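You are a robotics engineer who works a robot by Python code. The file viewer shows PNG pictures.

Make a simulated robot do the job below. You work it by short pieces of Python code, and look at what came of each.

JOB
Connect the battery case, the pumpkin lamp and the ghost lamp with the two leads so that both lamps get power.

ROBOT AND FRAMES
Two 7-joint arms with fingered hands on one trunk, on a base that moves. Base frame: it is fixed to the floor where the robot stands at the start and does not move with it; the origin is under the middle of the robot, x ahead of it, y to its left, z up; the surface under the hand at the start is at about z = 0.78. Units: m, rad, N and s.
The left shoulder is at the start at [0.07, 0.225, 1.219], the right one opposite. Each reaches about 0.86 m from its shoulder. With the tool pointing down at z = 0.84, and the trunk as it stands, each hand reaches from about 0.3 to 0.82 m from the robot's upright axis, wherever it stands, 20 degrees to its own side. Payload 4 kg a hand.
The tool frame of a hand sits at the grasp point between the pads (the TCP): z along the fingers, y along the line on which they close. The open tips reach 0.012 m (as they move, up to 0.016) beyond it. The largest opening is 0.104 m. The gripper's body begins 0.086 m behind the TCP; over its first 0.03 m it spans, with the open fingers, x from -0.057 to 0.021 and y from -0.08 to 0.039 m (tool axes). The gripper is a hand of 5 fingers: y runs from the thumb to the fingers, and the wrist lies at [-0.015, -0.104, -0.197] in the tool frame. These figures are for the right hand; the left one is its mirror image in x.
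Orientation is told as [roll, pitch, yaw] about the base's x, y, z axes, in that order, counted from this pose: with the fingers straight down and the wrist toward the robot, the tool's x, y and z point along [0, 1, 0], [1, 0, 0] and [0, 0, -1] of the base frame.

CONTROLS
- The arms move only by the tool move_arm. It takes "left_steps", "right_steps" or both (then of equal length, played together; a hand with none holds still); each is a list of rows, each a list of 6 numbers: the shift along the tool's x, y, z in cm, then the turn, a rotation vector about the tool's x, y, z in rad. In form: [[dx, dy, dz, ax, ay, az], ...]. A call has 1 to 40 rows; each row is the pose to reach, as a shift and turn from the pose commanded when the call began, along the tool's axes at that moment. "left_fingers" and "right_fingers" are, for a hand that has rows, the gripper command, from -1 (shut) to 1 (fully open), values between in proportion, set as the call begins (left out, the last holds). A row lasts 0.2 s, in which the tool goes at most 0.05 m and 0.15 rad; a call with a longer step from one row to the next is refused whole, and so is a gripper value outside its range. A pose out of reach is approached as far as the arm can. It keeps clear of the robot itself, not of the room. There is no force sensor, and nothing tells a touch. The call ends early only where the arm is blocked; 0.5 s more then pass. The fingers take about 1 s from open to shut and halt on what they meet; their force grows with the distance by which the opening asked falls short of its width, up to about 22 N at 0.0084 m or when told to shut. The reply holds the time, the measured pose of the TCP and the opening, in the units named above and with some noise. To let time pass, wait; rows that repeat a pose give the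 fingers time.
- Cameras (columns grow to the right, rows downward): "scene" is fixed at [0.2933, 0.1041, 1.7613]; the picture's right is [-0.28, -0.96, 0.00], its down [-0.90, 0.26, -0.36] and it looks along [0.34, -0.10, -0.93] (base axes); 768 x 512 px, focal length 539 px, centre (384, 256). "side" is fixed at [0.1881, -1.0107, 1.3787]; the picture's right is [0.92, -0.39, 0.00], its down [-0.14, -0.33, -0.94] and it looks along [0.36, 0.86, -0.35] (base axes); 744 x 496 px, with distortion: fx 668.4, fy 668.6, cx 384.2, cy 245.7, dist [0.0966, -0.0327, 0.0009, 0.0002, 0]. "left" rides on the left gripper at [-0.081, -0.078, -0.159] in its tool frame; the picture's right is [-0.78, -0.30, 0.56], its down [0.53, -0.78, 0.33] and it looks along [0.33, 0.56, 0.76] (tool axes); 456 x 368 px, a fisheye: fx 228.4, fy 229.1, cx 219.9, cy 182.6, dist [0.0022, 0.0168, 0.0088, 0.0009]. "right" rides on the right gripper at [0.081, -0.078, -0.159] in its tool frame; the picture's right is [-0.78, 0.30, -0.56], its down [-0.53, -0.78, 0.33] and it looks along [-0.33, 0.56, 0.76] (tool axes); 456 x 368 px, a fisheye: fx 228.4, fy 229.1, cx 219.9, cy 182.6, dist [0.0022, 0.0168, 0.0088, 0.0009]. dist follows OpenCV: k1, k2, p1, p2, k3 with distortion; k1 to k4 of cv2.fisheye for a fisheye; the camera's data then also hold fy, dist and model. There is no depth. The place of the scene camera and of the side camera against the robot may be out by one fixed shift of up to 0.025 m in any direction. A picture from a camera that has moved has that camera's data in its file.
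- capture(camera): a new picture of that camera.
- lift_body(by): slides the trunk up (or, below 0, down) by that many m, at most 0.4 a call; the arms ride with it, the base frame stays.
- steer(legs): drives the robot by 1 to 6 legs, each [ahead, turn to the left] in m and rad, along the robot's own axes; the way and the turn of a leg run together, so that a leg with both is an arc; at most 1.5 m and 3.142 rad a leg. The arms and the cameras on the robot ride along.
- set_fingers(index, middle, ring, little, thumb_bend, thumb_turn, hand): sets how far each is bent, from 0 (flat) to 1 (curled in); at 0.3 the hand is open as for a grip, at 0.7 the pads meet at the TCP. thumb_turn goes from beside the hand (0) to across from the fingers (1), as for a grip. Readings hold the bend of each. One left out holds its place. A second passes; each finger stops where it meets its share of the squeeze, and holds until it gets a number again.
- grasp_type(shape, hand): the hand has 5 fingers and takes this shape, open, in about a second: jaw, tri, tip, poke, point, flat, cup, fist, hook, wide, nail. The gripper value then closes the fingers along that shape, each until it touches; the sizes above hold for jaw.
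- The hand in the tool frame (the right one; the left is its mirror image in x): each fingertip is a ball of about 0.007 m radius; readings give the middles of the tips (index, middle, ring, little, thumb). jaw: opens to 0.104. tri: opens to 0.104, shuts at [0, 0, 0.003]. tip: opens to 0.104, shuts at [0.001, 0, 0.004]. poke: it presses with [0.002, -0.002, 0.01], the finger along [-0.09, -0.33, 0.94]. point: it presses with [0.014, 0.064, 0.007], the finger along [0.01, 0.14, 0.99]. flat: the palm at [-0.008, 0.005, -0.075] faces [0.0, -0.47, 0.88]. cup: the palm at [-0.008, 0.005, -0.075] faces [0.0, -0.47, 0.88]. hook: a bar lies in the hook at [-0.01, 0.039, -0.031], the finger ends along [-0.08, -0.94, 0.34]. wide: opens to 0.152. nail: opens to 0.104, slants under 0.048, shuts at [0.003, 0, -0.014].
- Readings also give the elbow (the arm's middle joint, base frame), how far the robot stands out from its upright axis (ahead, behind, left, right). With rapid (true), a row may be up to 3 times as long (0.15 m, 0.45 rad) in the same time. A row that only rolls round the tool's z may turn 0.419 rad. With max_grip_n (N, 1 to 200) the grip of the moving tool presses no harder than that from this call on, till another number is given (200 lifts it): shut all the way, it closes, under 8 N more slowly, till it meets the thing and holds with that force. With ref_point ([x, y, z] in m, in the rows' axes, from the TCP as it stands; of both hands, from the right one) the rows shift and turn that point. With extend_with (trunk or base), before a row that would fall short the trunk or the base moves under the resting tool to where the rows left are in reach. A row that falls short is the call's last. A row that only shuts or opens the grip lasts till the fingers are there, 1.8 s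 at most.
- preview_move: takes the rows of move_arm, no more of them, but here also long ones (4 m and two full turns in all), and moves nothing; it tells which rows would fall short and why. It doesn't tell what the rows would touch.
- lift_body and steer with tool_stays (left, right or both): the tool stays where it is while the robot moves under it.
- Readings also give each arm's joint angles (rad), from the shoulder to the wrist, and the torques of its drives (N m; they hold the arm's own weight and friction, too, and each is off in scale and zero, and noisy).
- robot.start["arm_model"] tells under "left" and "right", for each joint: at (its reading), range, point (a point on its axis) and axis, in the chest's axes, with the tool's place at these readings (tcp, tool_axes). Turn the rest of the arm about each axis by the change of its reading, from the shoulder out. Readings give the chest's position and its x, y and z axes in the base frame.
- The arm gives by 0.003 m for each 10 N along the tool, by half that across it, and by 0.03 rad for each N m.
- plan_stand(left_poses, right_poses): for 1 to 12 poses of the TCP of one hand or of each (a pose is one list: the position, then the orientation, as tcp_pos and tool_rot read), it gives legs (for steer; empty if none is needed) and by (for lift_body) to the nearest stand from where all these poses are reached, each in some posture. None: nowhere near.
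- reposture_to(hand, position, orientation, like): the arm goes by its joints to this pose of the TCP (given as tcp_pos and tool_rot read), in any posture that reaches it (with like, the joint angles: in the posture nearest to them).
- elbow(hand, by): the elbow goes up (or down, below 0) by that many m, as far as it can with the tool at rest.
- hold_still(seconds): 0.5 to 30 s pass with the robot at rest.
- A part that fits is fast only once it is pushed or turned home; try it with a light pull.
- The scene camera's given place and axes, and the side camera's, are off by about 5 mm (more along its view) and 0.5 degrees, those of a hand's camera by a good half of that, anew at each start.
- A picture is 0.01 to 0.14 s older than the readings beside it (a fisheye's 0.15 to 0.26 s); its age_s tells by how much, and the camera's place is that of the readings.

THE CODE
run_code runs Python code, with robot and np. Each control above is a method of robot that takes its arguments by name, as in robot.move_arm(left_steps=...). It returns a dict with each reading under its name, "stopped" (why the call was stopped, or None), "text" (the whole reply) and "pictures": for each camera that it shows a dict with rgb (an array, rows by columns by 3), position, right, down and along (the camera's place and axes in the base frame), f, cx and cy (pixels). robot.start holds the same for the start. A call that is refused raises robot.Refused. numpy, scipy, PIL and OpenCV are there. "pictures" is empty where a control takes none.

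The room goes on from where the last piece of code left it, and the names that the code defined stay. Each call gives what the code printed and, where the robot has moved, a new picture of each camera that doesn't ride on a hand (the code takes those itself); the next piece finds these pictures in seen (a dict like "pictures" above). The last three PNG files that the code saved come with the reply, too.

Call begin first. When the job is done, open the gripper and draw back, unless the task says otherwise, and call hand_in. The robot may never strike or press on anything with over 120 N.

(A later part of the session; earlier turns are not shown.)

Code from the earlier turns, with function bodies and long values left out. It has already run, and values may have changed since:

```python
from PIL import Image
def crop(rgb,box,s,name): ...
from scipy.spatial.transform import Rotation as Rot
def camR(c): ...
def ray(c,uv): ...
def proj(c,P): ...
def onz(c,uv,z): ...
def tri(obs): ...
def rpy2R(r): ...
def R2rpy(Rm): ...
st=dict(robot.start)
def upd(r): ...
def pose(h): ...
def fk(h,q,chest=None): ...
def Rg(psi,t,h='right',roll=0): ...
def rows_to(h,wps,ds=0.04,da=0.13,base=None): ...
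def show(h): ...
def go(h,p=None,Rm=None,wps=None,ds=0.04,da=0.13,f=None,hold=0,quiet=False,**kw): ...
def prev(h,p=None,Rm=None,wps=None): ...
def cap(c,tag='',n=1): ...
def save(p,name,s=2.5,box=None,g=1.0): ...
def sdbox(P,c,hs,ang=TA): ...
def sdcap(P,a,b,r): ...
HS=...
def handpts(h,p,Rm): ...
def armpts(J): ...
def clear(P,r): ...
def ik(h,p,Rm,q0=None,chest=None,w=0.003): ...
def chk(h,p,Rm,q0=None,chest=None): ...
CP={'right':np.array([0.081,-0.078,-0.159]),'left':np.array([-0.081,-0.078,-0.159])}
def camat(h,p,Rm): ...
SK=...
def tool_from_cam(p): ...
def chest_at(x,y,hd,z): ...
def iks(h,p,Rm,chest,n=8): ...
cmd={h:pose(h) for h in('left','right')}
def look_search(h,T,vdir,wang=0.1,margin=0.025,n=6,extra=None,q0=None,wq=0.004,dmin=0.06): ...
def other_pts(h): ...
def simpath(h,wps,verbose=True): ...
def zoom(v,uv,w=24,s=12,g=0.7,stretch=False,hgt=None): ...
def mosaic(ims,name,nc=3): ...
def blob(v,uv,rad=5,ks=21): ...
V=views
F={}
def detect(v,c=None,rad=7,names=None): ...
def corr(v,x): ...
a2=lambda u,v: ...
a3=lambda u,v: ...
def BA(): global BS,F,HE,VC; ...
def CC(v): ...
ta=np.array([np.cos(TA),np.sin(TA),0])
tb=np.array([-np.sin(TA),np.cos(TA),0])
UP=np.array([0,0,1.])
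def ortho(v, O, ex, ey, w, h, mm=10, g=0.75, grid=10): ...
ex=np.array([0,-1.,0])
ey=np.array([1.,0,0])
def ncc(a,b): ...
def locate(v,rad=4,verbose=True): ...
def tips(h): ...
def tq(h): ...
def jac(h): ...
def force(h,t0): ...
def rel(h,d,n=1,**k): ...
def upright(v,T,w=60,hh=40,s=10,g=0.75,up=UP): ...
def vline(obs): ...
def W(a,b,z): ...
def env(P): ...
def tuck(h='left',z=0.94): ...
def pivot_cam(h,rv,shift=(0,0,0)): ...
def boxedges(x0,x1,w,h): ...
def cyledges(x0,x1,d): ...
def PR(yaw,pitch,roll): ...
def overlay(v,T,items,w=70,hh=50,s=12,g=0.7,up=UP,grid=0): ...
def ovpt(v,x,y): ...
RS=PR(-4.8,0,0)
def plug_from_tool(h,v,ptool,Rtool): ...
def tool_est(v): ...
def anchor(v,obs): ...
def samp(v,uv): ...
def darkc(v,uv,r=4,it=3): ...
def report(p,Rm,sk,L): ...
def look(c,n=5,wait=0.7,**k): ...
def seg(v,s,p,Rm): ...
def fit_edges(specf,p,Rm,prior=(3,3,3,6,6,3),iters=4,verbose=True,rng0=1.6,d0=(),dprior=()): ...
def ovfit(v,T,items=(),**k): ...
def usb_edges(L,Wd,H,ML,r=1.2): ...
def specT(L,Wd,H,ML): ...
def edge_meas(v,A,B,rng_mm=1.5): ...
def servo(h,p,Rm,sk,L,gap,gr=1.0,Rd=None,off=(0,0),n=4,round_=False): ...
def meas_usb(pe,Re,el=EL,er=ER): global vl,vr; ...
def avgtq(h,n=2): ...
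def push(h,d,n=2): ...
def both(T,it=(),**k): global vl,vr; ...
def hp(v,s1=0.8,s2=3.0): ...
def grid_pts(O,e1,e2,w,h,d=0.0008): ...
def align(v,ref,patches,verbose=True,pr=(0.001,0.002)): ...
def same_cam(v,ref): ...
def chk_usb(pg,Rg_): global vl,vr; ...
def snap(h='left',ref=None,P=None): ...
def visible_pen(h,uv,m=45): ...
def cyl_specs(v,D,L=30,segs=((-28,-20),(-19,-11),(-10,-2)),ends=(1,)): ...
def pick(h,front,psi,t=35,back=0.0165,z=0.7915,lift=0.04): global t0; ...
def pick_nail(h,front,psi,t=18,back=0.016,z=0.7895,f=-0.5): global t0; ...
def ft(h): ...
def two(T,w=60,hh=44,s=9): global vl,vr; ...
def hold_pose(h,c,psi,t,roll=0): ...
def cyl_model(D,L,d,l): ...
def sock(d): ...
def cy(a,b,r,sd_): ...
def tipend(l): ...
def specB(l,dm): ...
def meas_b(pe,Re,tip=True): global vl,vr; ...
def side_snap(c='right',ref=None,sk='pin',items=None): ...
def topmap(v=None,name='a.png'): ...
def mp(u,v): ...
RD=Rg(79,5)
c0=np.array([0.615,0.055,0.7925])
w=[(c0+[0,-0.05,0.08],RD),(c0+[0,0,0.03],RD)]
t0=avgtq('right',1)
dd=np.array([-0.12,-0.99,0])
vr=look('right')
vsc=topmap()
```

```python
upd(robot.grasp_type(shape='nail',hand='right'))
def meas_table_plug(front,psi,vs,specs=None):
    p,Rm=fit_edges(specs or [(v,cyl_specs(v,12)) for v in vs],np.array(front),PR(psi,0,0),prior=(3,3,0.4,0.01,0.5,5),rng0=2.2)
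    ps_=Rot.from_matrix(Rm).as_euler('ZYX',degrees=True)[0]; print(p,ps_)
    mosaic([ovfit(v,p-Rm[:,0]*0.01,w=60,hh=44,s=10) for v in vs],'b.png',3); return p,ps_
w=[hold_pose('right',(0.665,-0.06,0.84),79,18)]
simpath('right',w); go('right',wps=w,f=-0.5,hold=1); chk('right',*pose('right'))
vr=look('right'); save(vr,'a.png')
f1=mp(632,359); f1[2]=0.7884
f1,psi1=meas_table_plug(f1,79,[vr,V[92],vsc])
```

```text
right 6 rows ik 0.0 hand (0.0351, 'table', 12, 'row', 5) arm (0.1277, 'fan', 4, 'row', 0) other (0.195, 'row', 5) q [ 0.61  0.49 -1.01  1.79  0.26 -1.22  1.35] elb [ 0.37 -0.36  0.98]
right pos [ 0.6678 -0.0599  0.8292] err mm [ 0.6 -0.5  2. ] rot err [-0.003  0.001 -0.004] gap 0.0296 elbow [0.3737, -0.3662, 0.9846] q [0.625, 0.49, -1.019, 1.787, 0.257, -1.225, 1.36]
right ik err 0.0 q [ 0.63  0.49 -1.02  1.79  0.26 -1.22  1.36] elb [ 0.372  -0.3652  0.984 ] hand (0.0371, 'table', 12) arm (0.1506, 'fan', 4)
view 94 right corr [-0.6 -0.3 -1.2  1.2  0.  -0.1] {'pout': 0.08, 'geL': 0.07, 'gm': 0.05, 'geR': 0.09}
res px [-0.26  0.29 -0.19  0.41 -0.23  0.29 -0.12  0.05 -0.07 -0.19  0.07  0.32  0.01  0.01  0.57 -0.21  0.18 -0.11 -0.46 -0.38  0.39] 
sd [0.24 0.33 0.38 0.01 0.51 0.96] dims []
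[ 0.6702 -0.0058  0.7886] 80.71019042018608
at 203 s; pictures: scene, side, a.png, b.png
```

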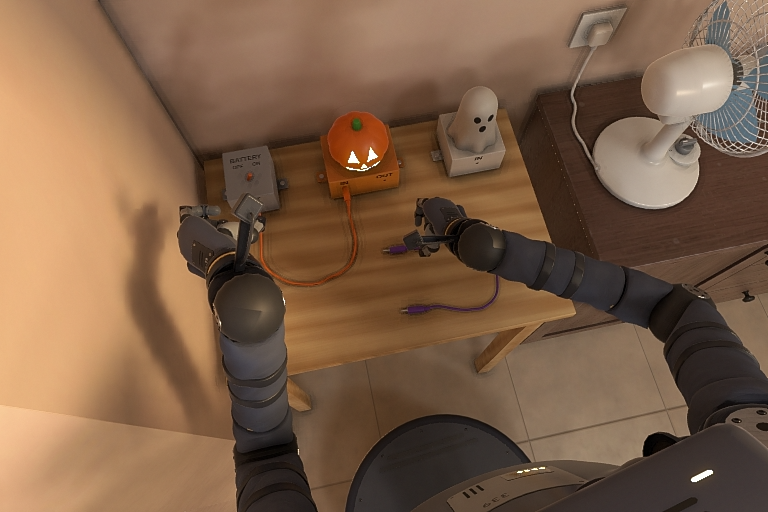

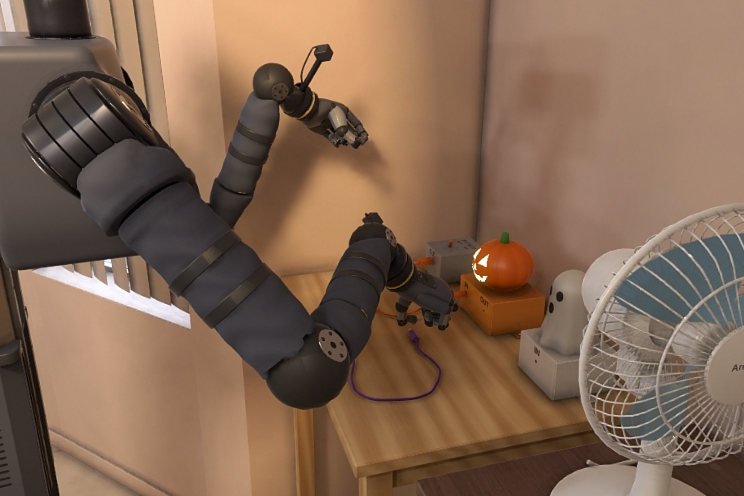

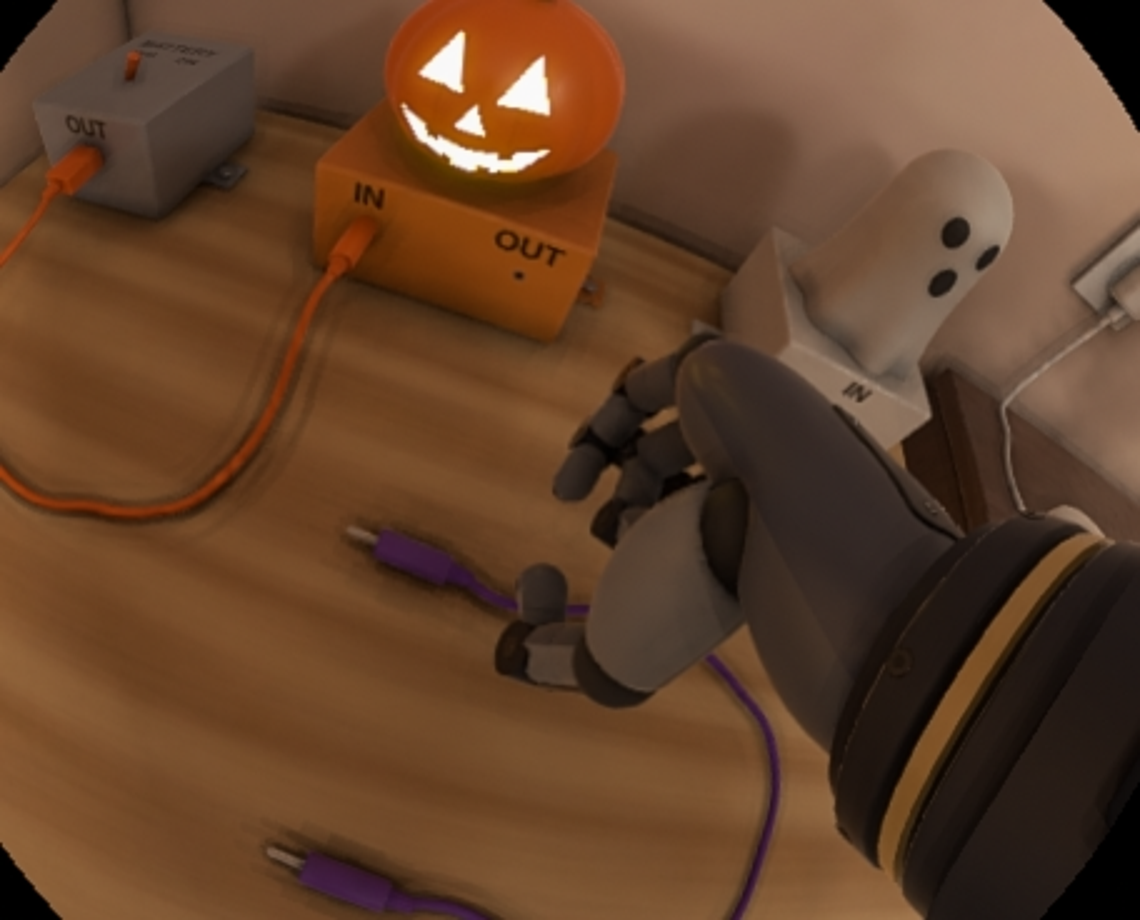

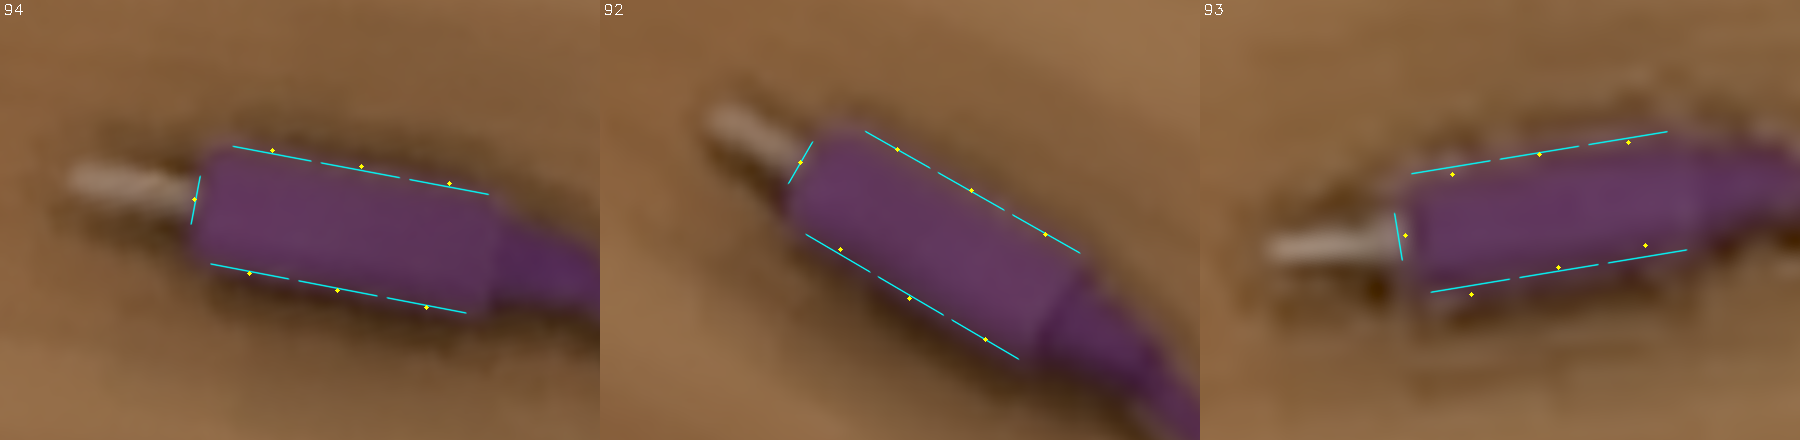

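```python
def own(h,T=None,w=64,hh=44,s=9):
    v=look(h,verbose=False); T=tips(h)[[0,4]].mean(0) if T is None else T
    return upright(v,T,w,hh,s,g=0.6,up=pose(h)[1][:,1])
def nail_close(h):
    ims=[own(h)]
    go(h,cmd[h][0],f=-1,hold=2,max_grip_n=5,quiet=True); ft(h); ims.append(own(h))
    rel(h,(0,0,0.012),n=3,hold=1,quiet=True); ft(h); ims.append(own(h))
    for n_ in (10,16,200):
        go(h,cmd[h][0],f=-1,hold=2,max_grip_n=n_,quiet=True); ft(h)
    ims.append(own(h)); mosaic(ims,'a.png',2)
pick_nail('right',f1,psi1,back=0.0175)
nail_close('right')
```

```text
right pos [ 0.6683 -0.022   0.774 ] err mm [ 0.5 -1.2 -0.5] rot err [ 0.001 -0.001  0.002] gap 0.0254 elbow [0.3671, -0.3302, 0.964] q [0.581, 0.379, -1.066, 1.614, 0.162, -1.098, 1.365]
[[ 0.6878 -0.0276  0.7869]
 [ 0.6478 -0.0219  0.7894]] [-1.4102 -1.3429  2.0643]
tips [0.0044, 0.0082, -0.0144] [0.0027, -0.013, -0.0153] gap 0.0069 F [-0.4 -0.5  0.9]
tips [0.0044, 0.0082, -0.0144] [0.0027, -0.013, -0.0153] gap 0.0069 F [ 0.3  0.2 -0.2]
tips [0.0044, 0.0092, -0.0122] [0.0024, -0.0123, -0.0164] gap 0.0051 F [-0.8 -0.7  1.1]
tips [0.0037, 0.0081, -0.013] [0.0025, -0.0119, -0.0159] gap 0.0038 F [-0.6 -0.7  1.1]
tips [0.0037, 0.0081, -0.013] [0.0033, -0.0119, -0.0151] gap 0.0031 F [-0.  -0.2  0.5]
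at 215 s; pictures: scene, side, a.png
```

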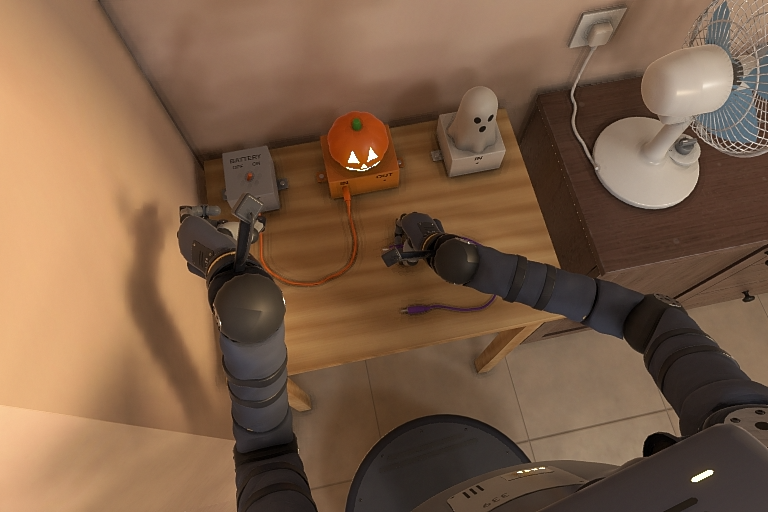

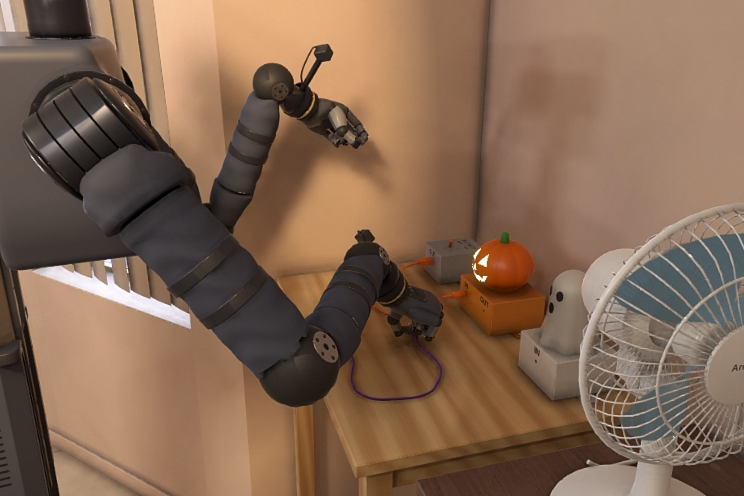

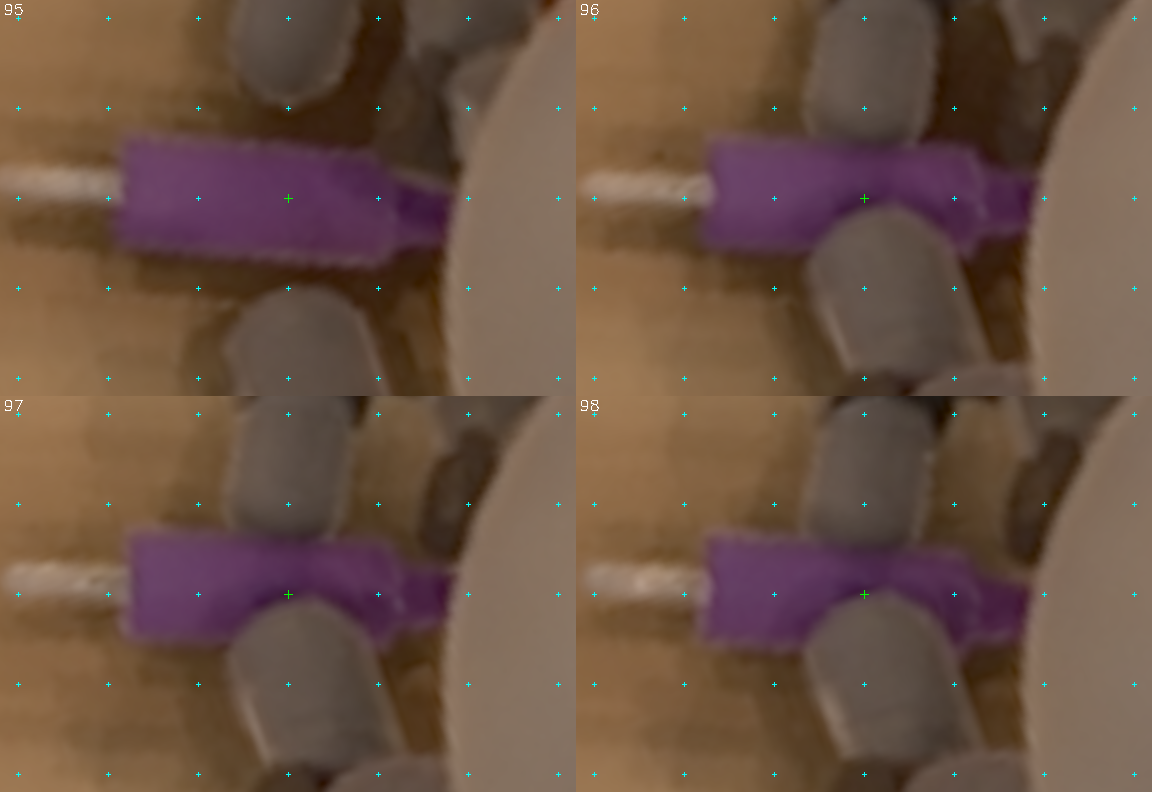

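```python
def sph(c,r): 
    t=np.linspace(0,2*np.pi,40); return [c+r*np.c_[np.cos(t),0*t,np.sin(t)]@RS.T,c+r*np.c_[0*t,np.cos(t),np.sin(t)]@RS.T]
g=W(0.853,-0.157,0.938)
mosaic([overlay(V[i],g,[(sph(g,0.03),np.zeros(3),np.eye(3),(0,255,0))],120,120,4) for i in (9,10,14,94)],'a.png',4)
HS[11]=[0.003,0.01,-0.014,0.008]; HS[12]=[0.002,-0.013,-0.015,0.008]; HS[7]=[0.005,0.037,-0.04,0.013]; HS[14]=[0,-0.035,-0.022,0.012]
for roll in (0,25,38,50):
    p,Rm=hold_pose('right',SK['gin']-ta*0.017,-4.8,17,roll); P,r=handpts('right',p,Rm); d=env(P)
    print(roll,'cam',np.round(RS.T@P[15],3),{k_:np.round((d[k_]-r).min(),3) for k_ in('ghost','gbox','table')}); chk('right',p,Rm,q0=[0.9,0.3,-1.1,1.2,0,-1.5,2.3])
wr=[hold_pose('right',(0.668,-0.03,0.822),78,18),hold_pose('right',(0.70,-0.13,0.828),40,18,15),hold_pose('right',SK['gin']-ta*(0.0315+0.03),-4.8,18,36)]
simpath('right',wr); prev('right',wps=wr+[hold_pose('right',SK['gin']-ta*0.012,-4.8,18,36)])
```

```text
0 cam [ 0.819 -0.073  0.996] {'ghost': np.float64(0.028), 'gbox': np.float64(0.01), 'table': np.float64(0.032)}
right ik err 0.0 q [ 0.89  0.23 -0.99  1.03  0.14 -1.74  2.33] elb [ 0.4474 -0.282   1.0228] hand (0.0096, 'gbox', 11) arm (0.0871, 'ghost', 10)
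25 cam [ 0.819 -0.155  1.015] {'ghost': np.float64(0.016), 'gbox': np.float64(0.01), 'table': np.float64(0.027)}
right ik err 0.0 q [ 0.79  0.38 -0.78  1.2   0.43 -1.57  2.3 ] elb [ 0.4212 -0.3322  1.0116] hand (0.0096, 'gbox', 11) arm (0.0682, 'ghost', 10)
38 cam [ 0.819 -0.199  1.011] {'ghost': np.float64(0.022), 'gbox': np.float64(0.01), 'table': np.float64(0.023)}
right ik err 0.0 q [ 0.74  0.43 -0.66  1.23  0.6  -1.46  2.24] elb [ 0.4058 -0.3495  1.0047] hand (0.0096, 'gbox', 11) arm (0.0686, 'ghost', 10)
50 cam [ 0.819 -0.237  0.998] {'ghost': np.float64(0.023), 'gbox': np.float64(0.01), 'table': np.float64(0.013)}
right ik err 0.0 q [ 0.68  0.45 -0.54  1.21  0.77 -1.37  2.14] elb [ 0.3922 -0.3575  0.9965] hand (0.0096, 'gbox', 11) arm (0.0755, 'ghost', 10)
right 15 rows ik 0.0 hand (0.0246, 'table', 7, 'row', 14) arm (0.1099, 'ghost', 10, 'row', 14) other (0.177, 'row', 0) q [ 0.53  0.35 -0.42  1.46  0.37 -1.61  2.18] elb [ 0.36 -0.33  0.96]
every row is in reach
right fingertips at the last pose, as now bent (base frame): [[0.775, -0.232, 0.815], [0.747, -0.244, 0.853], [0.73, -0.242, 0.855], [0.717, -0.241, 0.856], [0.774, -0.217, 0.828]]
at 215 s; pictures: scene, side, a.png
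```

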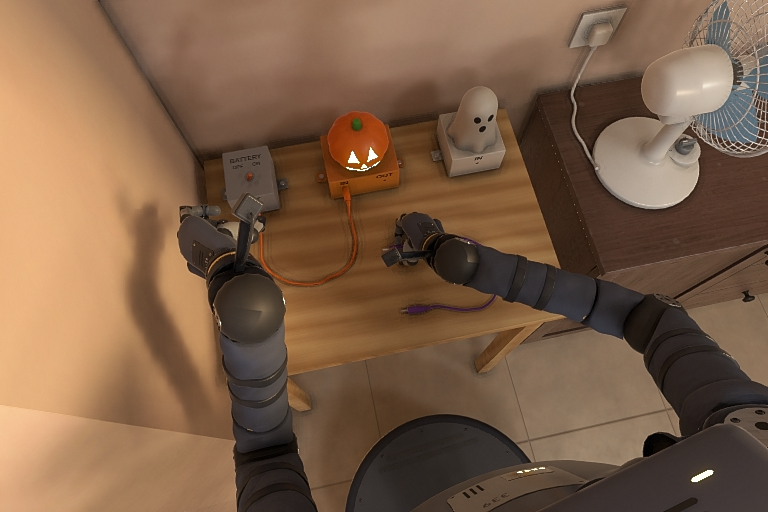

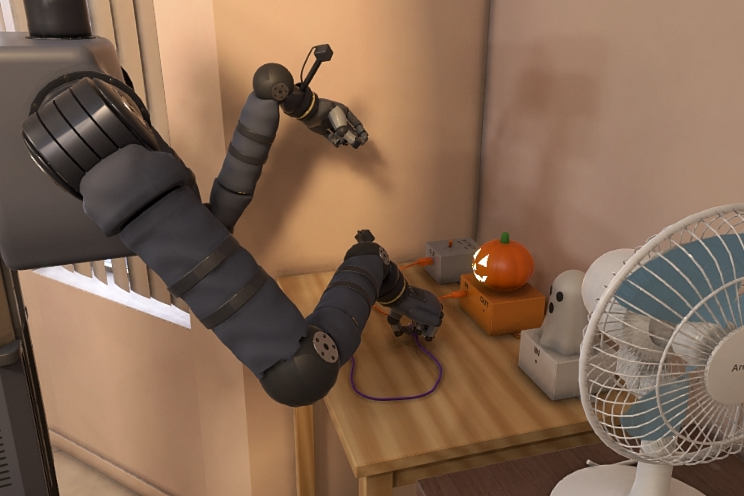

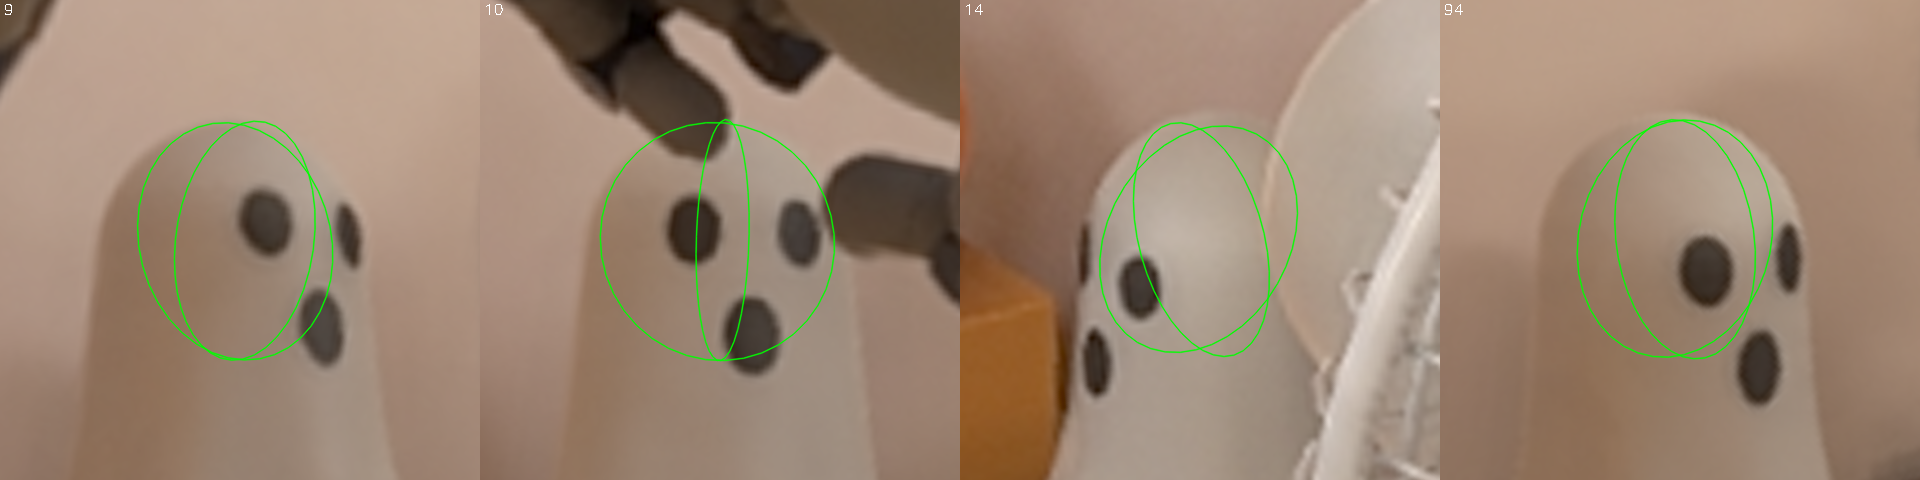

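```python
for w_ in wr: go('right',*w_,ds=0.015,da=0.09)
chk('right',*pose('right'))
vr=look('right'); save(vr,'a.png')
pI,RI=hold_pose('right',SK['gin']-ta*0.02,-4.8,18,36); qR=chk('right',pI,RI)
P1,r1=handpts('right',pI,RI);P2,r2=armpts(fk('right',qR)[2])
ORG=np.array([W(0.78,0.112,0.82),W(0.75,0.112,0.815),W(0.72,0.112,0.805),W(0.69,0.12,0.795),W(0.78,0.29,0.82),W(0.74,0.29,0.815)])
res=look_search('left',SK['gin']-ta*0.005,tb-ta*0.45+UP*0.15,wang=0.2,n=8,extra=(np.r_[P1,P2,ORG],np.r_[r1,r2,[0.005]*6]),margin=0.033,wq=0.006,q0=[0.8,-0.1,-1.2,1.0,-1.2,-0.7,1.5])
```

```text
right pos [ 0.6705 -0.0319  0.8081] err mm [ 0.3 -2.5 -1.1] rot err [ 0.004 -0.001 -0.001] gap 0.0028 elbow [0.3728, -0.3377, 0.9724] q [0.613, 0.401, -1.042, 1.702, 0.188, -1.208, 1.393]
right pos [ 0.7009 -0.1302  0.8158] err mm [ 1.  -1.9  0.7] rot err [-0.004 -0.002 -0.001] gap 0.0028 elbow [0.3762, -0.3349, 0.9692] q [0.597, 0.389, -0.784, 1.609, 0.272, -1.532, 1.73]
right pos [ 0.7264 -0.214   0.8086] err mm [-0.4 -1.2 -0.9] rot err [-0.001 -0.001 -0.005] gap 0.0032 elbow [0.3588, -0.3282, 0.9573] q [0.527, 0.349, -0.424, 1.468, 0.368, -1.616, 2.194]
right ik err 0.0 q [ 0.53  0.35 -0.42  1.47  0.37 -1.62  2.19] elb [ 0.3615 -0.3304  0.9569] hand (0.0237, 'table', 7) arm (0.1102, 'ghost', 10)
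view 99 right corr [ 0.3  0.  -0.8 -3.1  0.1  0.5] {'gin': 0.41, 'geL': 2.05, 'gm': 0.1}
right ik err 0.0 q [ 0.65  0.3  -0.44  1.26  0.37 -1.55  2.13] elb [ 0.3947 -0.3152  0.976 ] hand (0.0126, 'gbox', 11) arm (0.0727, 'ghost', 10)
0.0083 q [ 0.94 -0.06 -1.36  0.81 -1.43 -0.61  1.52] p [ 0.863 -0.118  0.943] [ 73. -38. -78.] cam [ 0.682 -0.112  0.87 ] d 0.157 ang 24 cl 0.033 [408.  60.] elb [0.46 0.19 1.03]
0.0111 q [ 0.73 -0.09 -0.85  0.98 -1.47 -0.19  0.96] p [ 0.853 -0.116  0.942] [ 71. -29. -81.] cam [ 0.67  -0.089  0.883] d 0.185 ang 23 cl 0.032 [375.  60.] elb [0.42 0.18 0.98]
0.0266 q [ 0.51 -0.08 -0.79  1.04 -0.45 -0.2   1.69] p [ 0.752 -0.159  0.826] [-55. -19.   9.] cam [ 0.616 -0.097  0.95 ] d 0.245 ang 39 cl 0.032 [272. 208.] elb [0.36 0.18 0.94]
0.0244 q [ 0.7  -0.05 -1.08  1.16 -0.29 -1.36  2.25] p [ 0.755 -0.047  0.809] [-36.  -1.  55.] cam [ 0.685 -0.098  0.984] d 0.227 ang 41 cl 0.032 [411. 301.] elb [0.41 0.19 0.97]
0.0264 q [ 0.64  0.16 -1.3   1.36 -1.83 -0.85  1.02] p [ 0.716 -0.096  0.994] [109. -27. -94.] cam [ 0.593 -0.076  0.844] d 0.24 ang 32 cl 0.022 [411.  60.] elb [0.39 0.26 0.96]
0.0243 q [ 0.65 -0.11 -0.97  1.14 -0.36 -1.36  2.16] p [ 0.754 -0.049  0.809] [-34.  -1.  56.] cam [ 0.69  -0.103  0.985] d 0.223 ang 42 cl 0.032 [411. 301.] elb [0.4  0.17 0.97]
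0.0135 q [ 0.98 -0.16 -1.73  0.63 -1.41 -0.9   0.16] p [ 0.827 -0.121  0.974] [143.  25. -60.] cam [ 0.727 -0.01   0.849] d 0.222 ang 5 cl 0.031 [82. 59.] elb [0.46 0.15 1.04]
0.0209 q [ 0.71  0.1  -1.35  1.12  1.16  0.23  2.86] p [ 0.715 -0.176  0.893] [168.  56. -64.] cam [0.674 0.011 0.861] d 0.261 ang 5 cl 0.03 [233. 137.] elb [0.41 0.24 0.97]
at 221 s; pictures: scene, side, a.png
```

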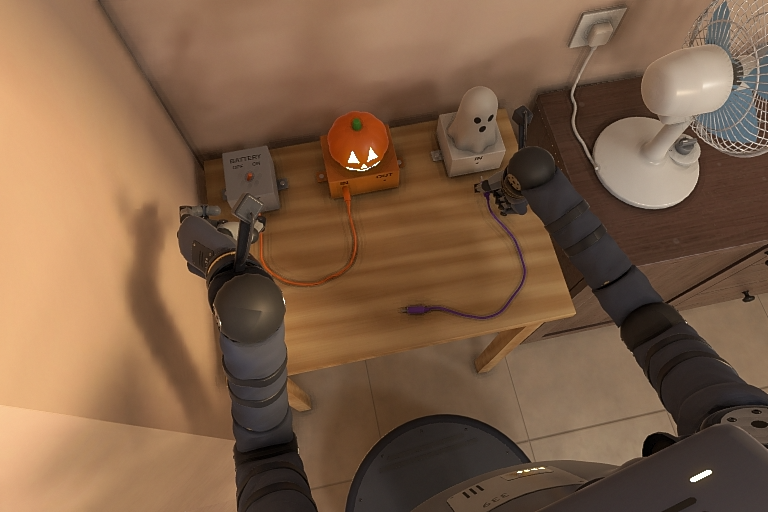

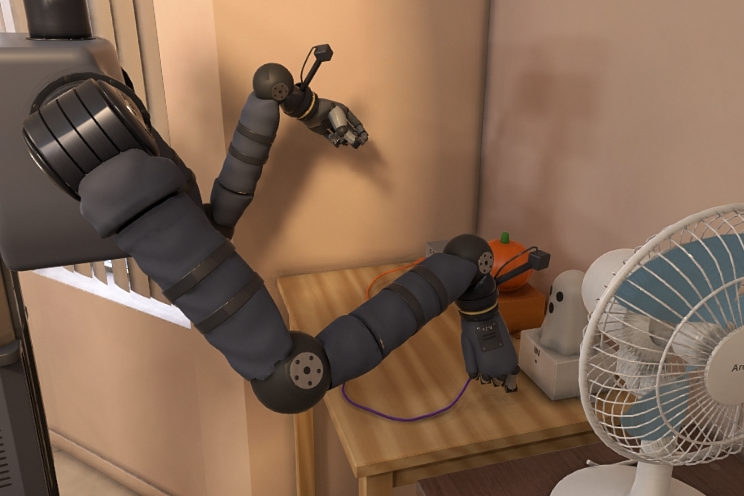

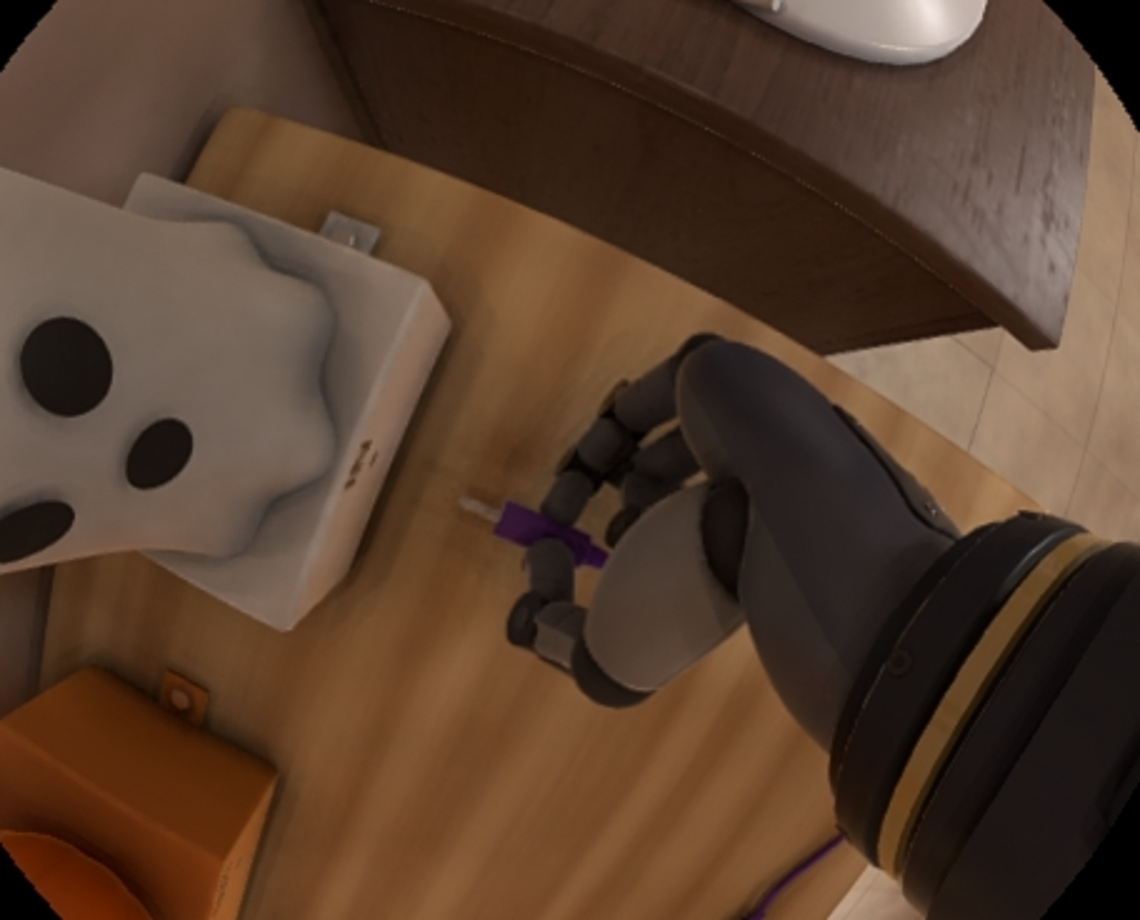

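```python
refO=vr
Ro=rpy2R(np.radians([76,-33,-86]))
wl=[((0.70,0.10,1.02),Rg(-50,45,'left')),((0.72,-0.02,0.98),rpy2R(np.radians([15,-35,-30]))),((0.77,-0.09,0.97),Ro),((0.838,-0.105,0.955),Ro)]
for n_ in (1,2,3,4): m,e=simpath('left',wl[:n_])
c=camat('left',np.array(wl[-1][0]),Ro); print(c['position'],proj(c,SK['gin']),proj(c,SK['gin']-ta*0.06)); prev('left',wps=wl)
mosaic([overlay(vr,SK['gin']-ta*0.02,[(sock(0.0044),SK['gin'],RS,(0,255,0))],up=tb,g=0.8),overlay(vr,SK['gin']-ta*0.02,[],up=tb,g=0.8)],'b.png',2)
```

```text
left 5 rows ik 0.0 hand (0.0765, 'left', 6, 'row', 0) arm (0.0415, 'left', 4, 'row', 0) other (0.253, 'row', 4) q [ 0.4   0.09 -0.33  2.11 -0.06 -1.53  1.33] elb [0.34 0.25 0.92]
left 17 rows ik 0.0 hand (0.0765, 'left', 6, 'row', 0) arm (0.0027, 'left', 4, 'row', 16) other (0.128, 'row', 16) q [ 0.65  0.29 -0.95  1.88 -0.18 -1.06  0.66] elb [0.39 0.3  0.97]
left 25 rows ik 0.0 hand (0.0748, 'pump', 14, 'row', 24) arm (0.0027, 'left', 4, 'row', 16) other (0.061, 'row', 24) q [ 0.68  0.21 -1.12  1.45 -1.2  -0.44  0.87] elb [0.4  0.28 0.97]
left 28 rows ik 0.0001 hand (0.0319, 'pump', 14, 'row', 27) arm (0.0027, 'left', 4, 'row', 16) other (0.061, 'row', 24) q [ 0.84  0.08 -1.2   1.07 -1.54 -0.42  1.37] elb [0.44 0.23 1.  ]
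[ 0.6615 -0.0737  0.8789] [387.8507  70.1221] [403.7403   0.7858]
every row is in reach
left fingertips at the last pose, as now bent (base frame): [[0.826, -0.124, 0.969], [0.795, -0.094, 0.97], [0.79, -0.082, 0.983], [0.785, -0.074, 0.992], [0.823, -0.087, 0.945]]
at 221 s; pictures: scene, side, b.png
```

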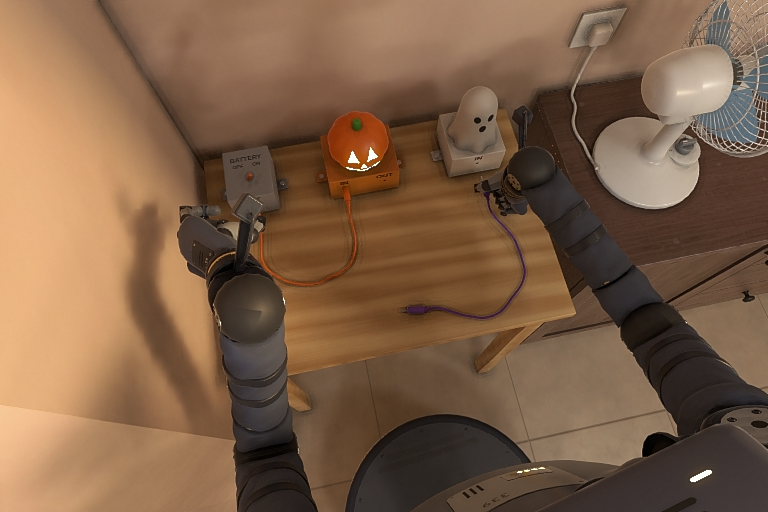

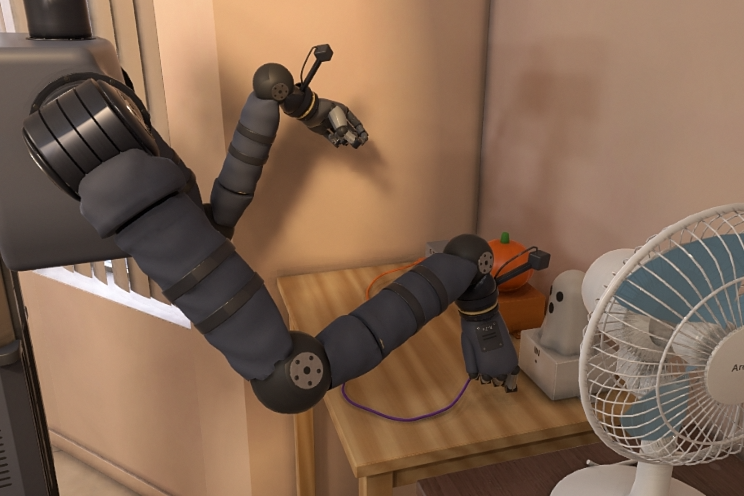

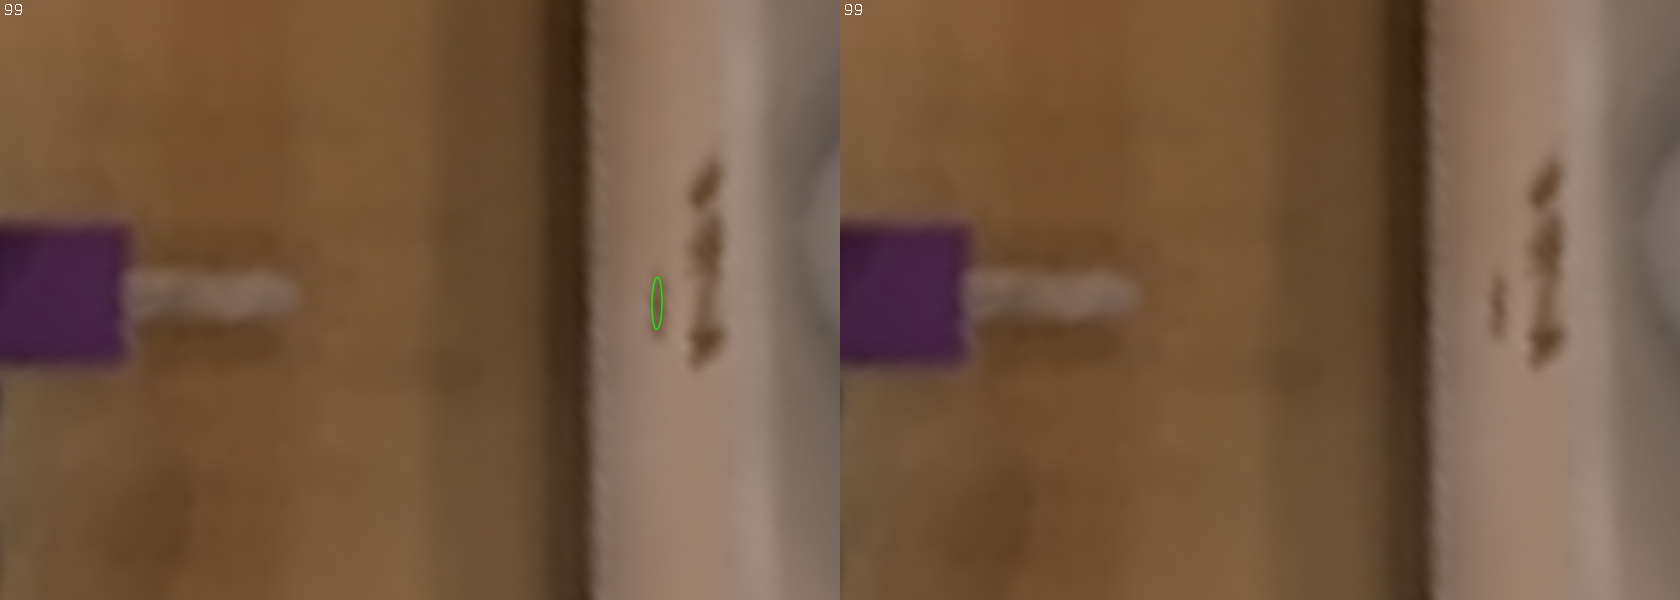

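```python
def staged(h,wps,step=0.05,ang=0.35,z=0.94):
    for p,Rm in wps:
        p0,Ra=cmd[h]; p=np.array(p,float); rv=Rot.from_matrix(Ra.T@Rm).as_rotvec()
        n=max(1,int(np.ceil(max(np.linalg.norm(p-p0)/step,np.linalg.norm(rv)/ang))))
        for i in range(1,n+1):
            go(h,p0+(p-p0)*i/n,Ra@Rot.from_rotvec(rv*i/n).as_matrix(),ds=0.03,quiet=True)
            c_=clear(*armpts(fk(h,st[h+'_joint angles'])[2]))
            if c_[0]<0.055 and c_[1]=='left':
                upd(robot.elbow(hand=h,by=-0.03)); c2=clear(*armpts(fk(h,st[h+'_joint angles'])[2])); print(c_,'->',c2)
                assert c2[0]>0.012
    show(h)
Ro=rpy2R(np.radians([76,-31,-98])); pf=np.array([0.68,-0.045,0.882])-Ro@CP['left']; print(pf)
wl=[((0.70,0.08,1.02),Rg(-50,45,'left')),((0.74,-0.05,0.98),rpy2R(np.radians([15,-35,-30]))),((0.78,-0.10,0.975),rpy2R(np.radians([70,-33,-86]))),(pf,Ro)]
rows_,_=rows_to('left',wl); m,e=simpath('left',wl)
c=camat('left',pf,Ro); print(c['position'],proj(c,SK['gin']),proj(c,SK['gin']-ta*0.06))
P,r=handpts('left',pf,Ro); print(clear(P,r),((np.linalg.norm(P[:,None]-P1[None],axis=2)-r1[None]).min(1)-r).min())
staged('left',wl[:3]); chk('left',*pose('left'))
m,e=simpath('left',wl[3:])
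if m>0.025:
    go('left',*wl[3],ds=0.02,hold=1); vl=look('left'); save(vl,'a.png')
```

```text
[ 0.8458 -0.1149  0.9566]
left 29 rows ik 0.0001 hand (0.0317, 'pump', 14, 'row', 28) arm (0.0199, 'left', 4, 'row', 21) other (0.059, 'row', 25) q [ 0.64 -0.15 -0.46  0.96 -1.07  0.37  0.26] elb [0.4  0.17 0.97]
[ 0.68  -0.045  0.882] [380.4641  81.2133] [388.6142  12.3761]
(0.0317, 'pump', 14) 0.07322238962050995
(0.021, 'left', 4) -> (0.0923, 'left', 4)
(0.0428, 'left', 4) -> (0.0698, 'left', 4)
(0.0463, 'left', 4) -> (0.0706, 'left', 4)
(0.0283, 'left', 4) -> (0.0683, 'left', 4)
(0.027, 'left', 4) -> (0.0976, 'left', 4)
(0.0404, 'left', 4) -> (0.1039, 'left', 4)
(0.0506, 'left', 4) -> (0.112, 'left', 4)
(0.0483, 'left', 4) -> (0.0944, 'left', 4)
left pos [ 0.7813 -0.0983  0.9748] err mm [ 1.3  1.7 -0.2] rot err [ 0.001 -0.003  0.003] gap 0.0291 elbow [0.366, 0.2316, 0.9387] q [0.536, 0.063, -0.791, 1.435, -0.538, -0.173, 0.021]
left ik err 0.0 q [ 0.54  0.06 -0.79  1.43 -0.54 -0.17  0.02] elb [0.3689 0.232  0.9419] hand (0.0721, 'pump', 14) arm (0.076, 'left', 4)
left 3 rows ik 0.0 hand (0.0317, 'pump', 14, 'row', 2) arm (0.0824, 'left', 4, 'row', 0) other (0.07, 'row', 0) q [ 0.71 -0.05 -0.7   0.95 -0.54  0.28 -0.04] elb [0.41 0.2  0.98]
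left pos [ 0.8475 -0.1146  0.9563] err mm [ 1.7  0.3 -0.3] rot err [ 0.     0.002 -0.001] gap 0.0291 elbow [0.4154, 0.193, 0.9802] q [0.716, -0.051, -0.702, 0.942, -0.552, 0.278, -0.024]
view 100 left corr [-2.2  0.7 -0.1 -1.6 -2.4 -2.1] {'gin': 0.09, 'geL': 0.07, 'gm': 0.09, 'geR': 0.37}
at 242 s; pictures: scene, side, a.png
```

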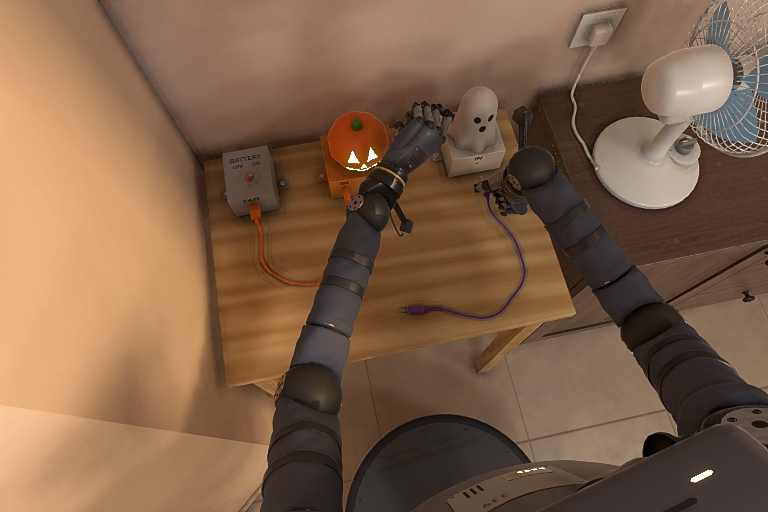

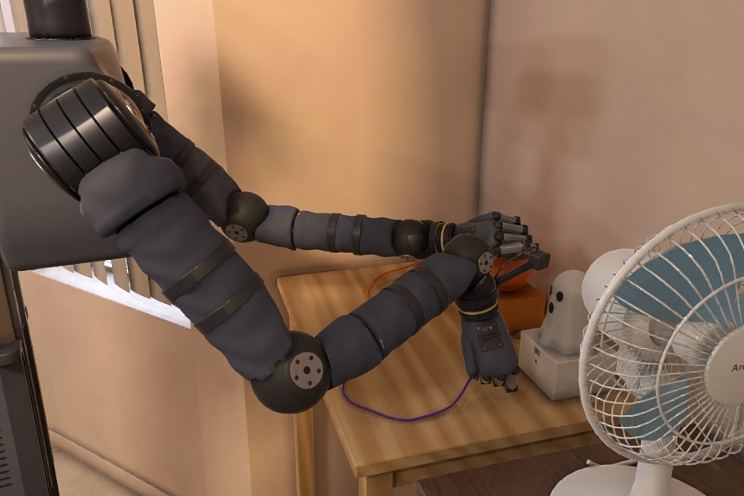

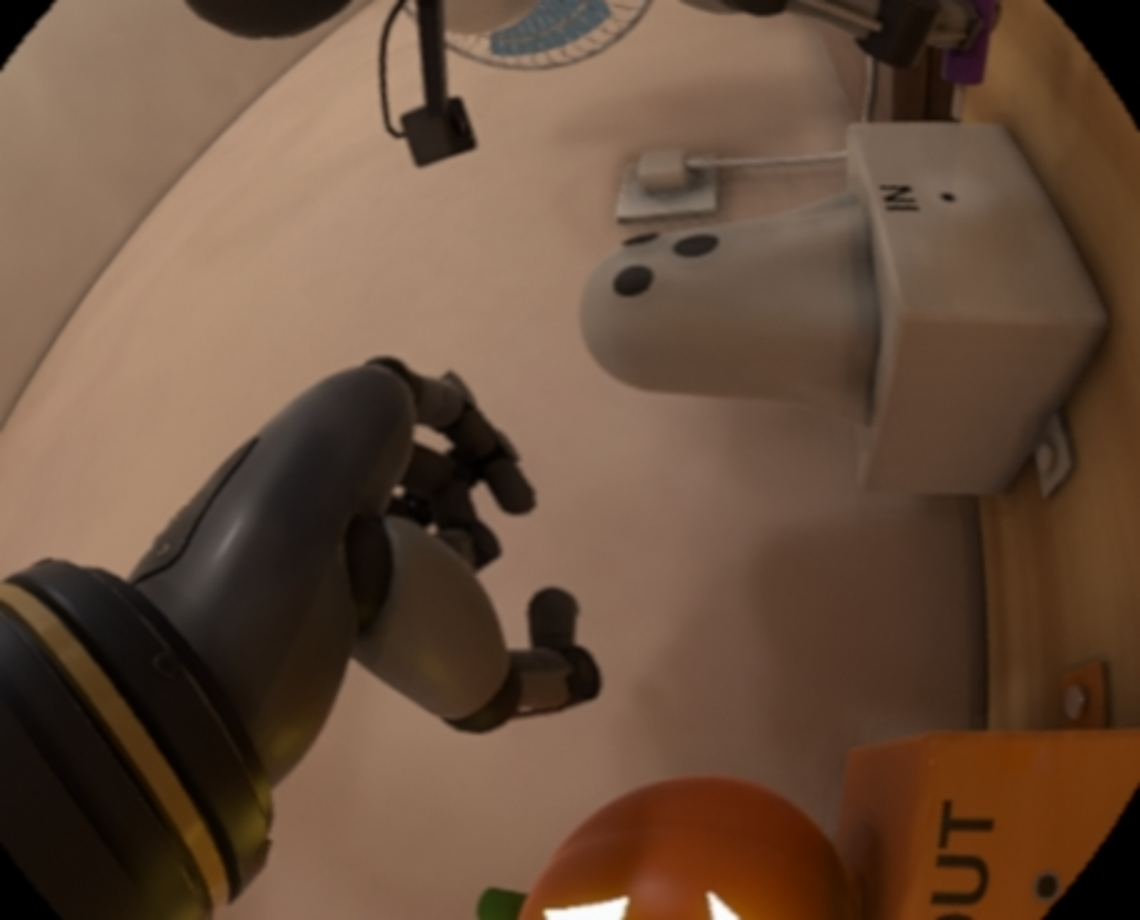

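```python
refS=vl
refO=cap('right',n=8); u0=proj(CC(refO),SK['gin']); u=darkc(refO,u0,3.0); print(u-u0); anchor(refO,{'gin':u})
itj=lambda sk:[(sock(0.0044),SK[sk],RS,(0,255,0))]
PG=[grid_pts(W(0.856,-0.008,0.785),tb,ta,0.014,0.022),grid_pts(W(0.853,-0.221,0.785),tb,ta,0.012,0.022),
    grid_pts(F['gm'],tb,(UP+ta*0.15),0.022,0.022,0.0005),grid_pts(F['geR']+ta*0.001,tb+ta*0.0,(UP+ta*0.2),0.016,0.018,0.0005)]
def sides(v,sk,dirn):
    n_=np.cross(ta,SK[sk]-CC(v)['position']); return 1 if n_@dirn>0 else -1
def specJ(vs_,vo,sk,tip=True):
    su=sides(vs_,sk,UP); sl=sides(vo,sk,tb)
    SS=[cy(-28,-20,6,-su),cy(-19,-11,6,-su),cy(-10,-2,6,-su),cy(-5,-1.5,6,su),('end',0,6,1)]
    SO=[cy(-29,-25,6,-sl),cy(-8,-2,6,-sl),cy(-8,-2,6,sl),('end',0,6,1)]
    if tip: SO+=[cy(2,7,1.75,1),cy(2,7,1.75,-1),cy(7,12,1.75,1),cy(7,12,1.75,-1)]
    return [(vs_,SS),(vo,SO)]
def meas_j(pe,Re,sk,patches,tip=True,rng0=2.0):
    global vl,vr
    upd(robot.hold_still(seconds=0.7)); vl=cap('left',n=5); vr=cap('right',n=5)
    align(vr,refO,patches); same_cam(vl,refS); u0=proj(CC(vl),SK[sk]); u=darkc(vl,u0,3.5); print('side drift',u-u0)
    if np.linalg.norm(u-u0)<1.2 and tip: anchor(vl,{sk:u})
    p,Rm=fit_edges(specJ(vl,vr,sk,tip),pe,Re,prior=(3,3,3,0.01,4,4),rng0=rng0); report(p,Rm,sk,0.014)
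    T=SK[sk]-ta*0.022
    mosaic([ovfit(vl,T,itj(sk)+[(cyledges(0,0.014,0.0035)[1:],p,Rm,(255,0,255))],g=0.6),ovfit(vr,T,itj(sk),up=tb,g=0.6)],'b.png',2); return p,Rm
rel('right',ta*0.016,n=4,hold=1)
pj,Rj=meas_j(SK['gin']-ta*0.028,RS,'gin',PG)
```

```text
[ 0.3906 -1.2846]
anchor 101 [-0.2  0.8 -0.1 -0.9 -0.3 -0.3]
right pos [ 0.7419 -0.2149  0.8085] err mm [-0.8 -0.8 -1. ] rot err [-0.001 -0.002 -0.002] gap 0.0032 elbow [0.3733, -0.3291, 0.966] q [0.569, 0.332, -0.426, 1.391, 0.367, -1.59, 2.168]
  ncc 0.979  ncc 0.976  ncc 0.971  ncc 0.941  align 103 [-0.7  1.5 -1.8 -0.5 -0.  -0.7]
side drift [-0.1917  0.5294]
anchor 102 [-1.2 -0.3  0.9 -0.2 -1.9 -0.9]
res px [-0.26  0.33 -0.09  0.02 -0.63  0.05 -0.18  0.55  0.76 -0.33  0.37 -0.07  0.04] 
sd [0.71 0.1  0.21 0.01 0.93 0.4 ] dims []
tip vs socket (along,left,up) mm [-15.24   0.7    1.71] yaw,pitch-up,roll [-0.7  7.7  0. ]
at 244 s; pictures: scene, side, b.png
```

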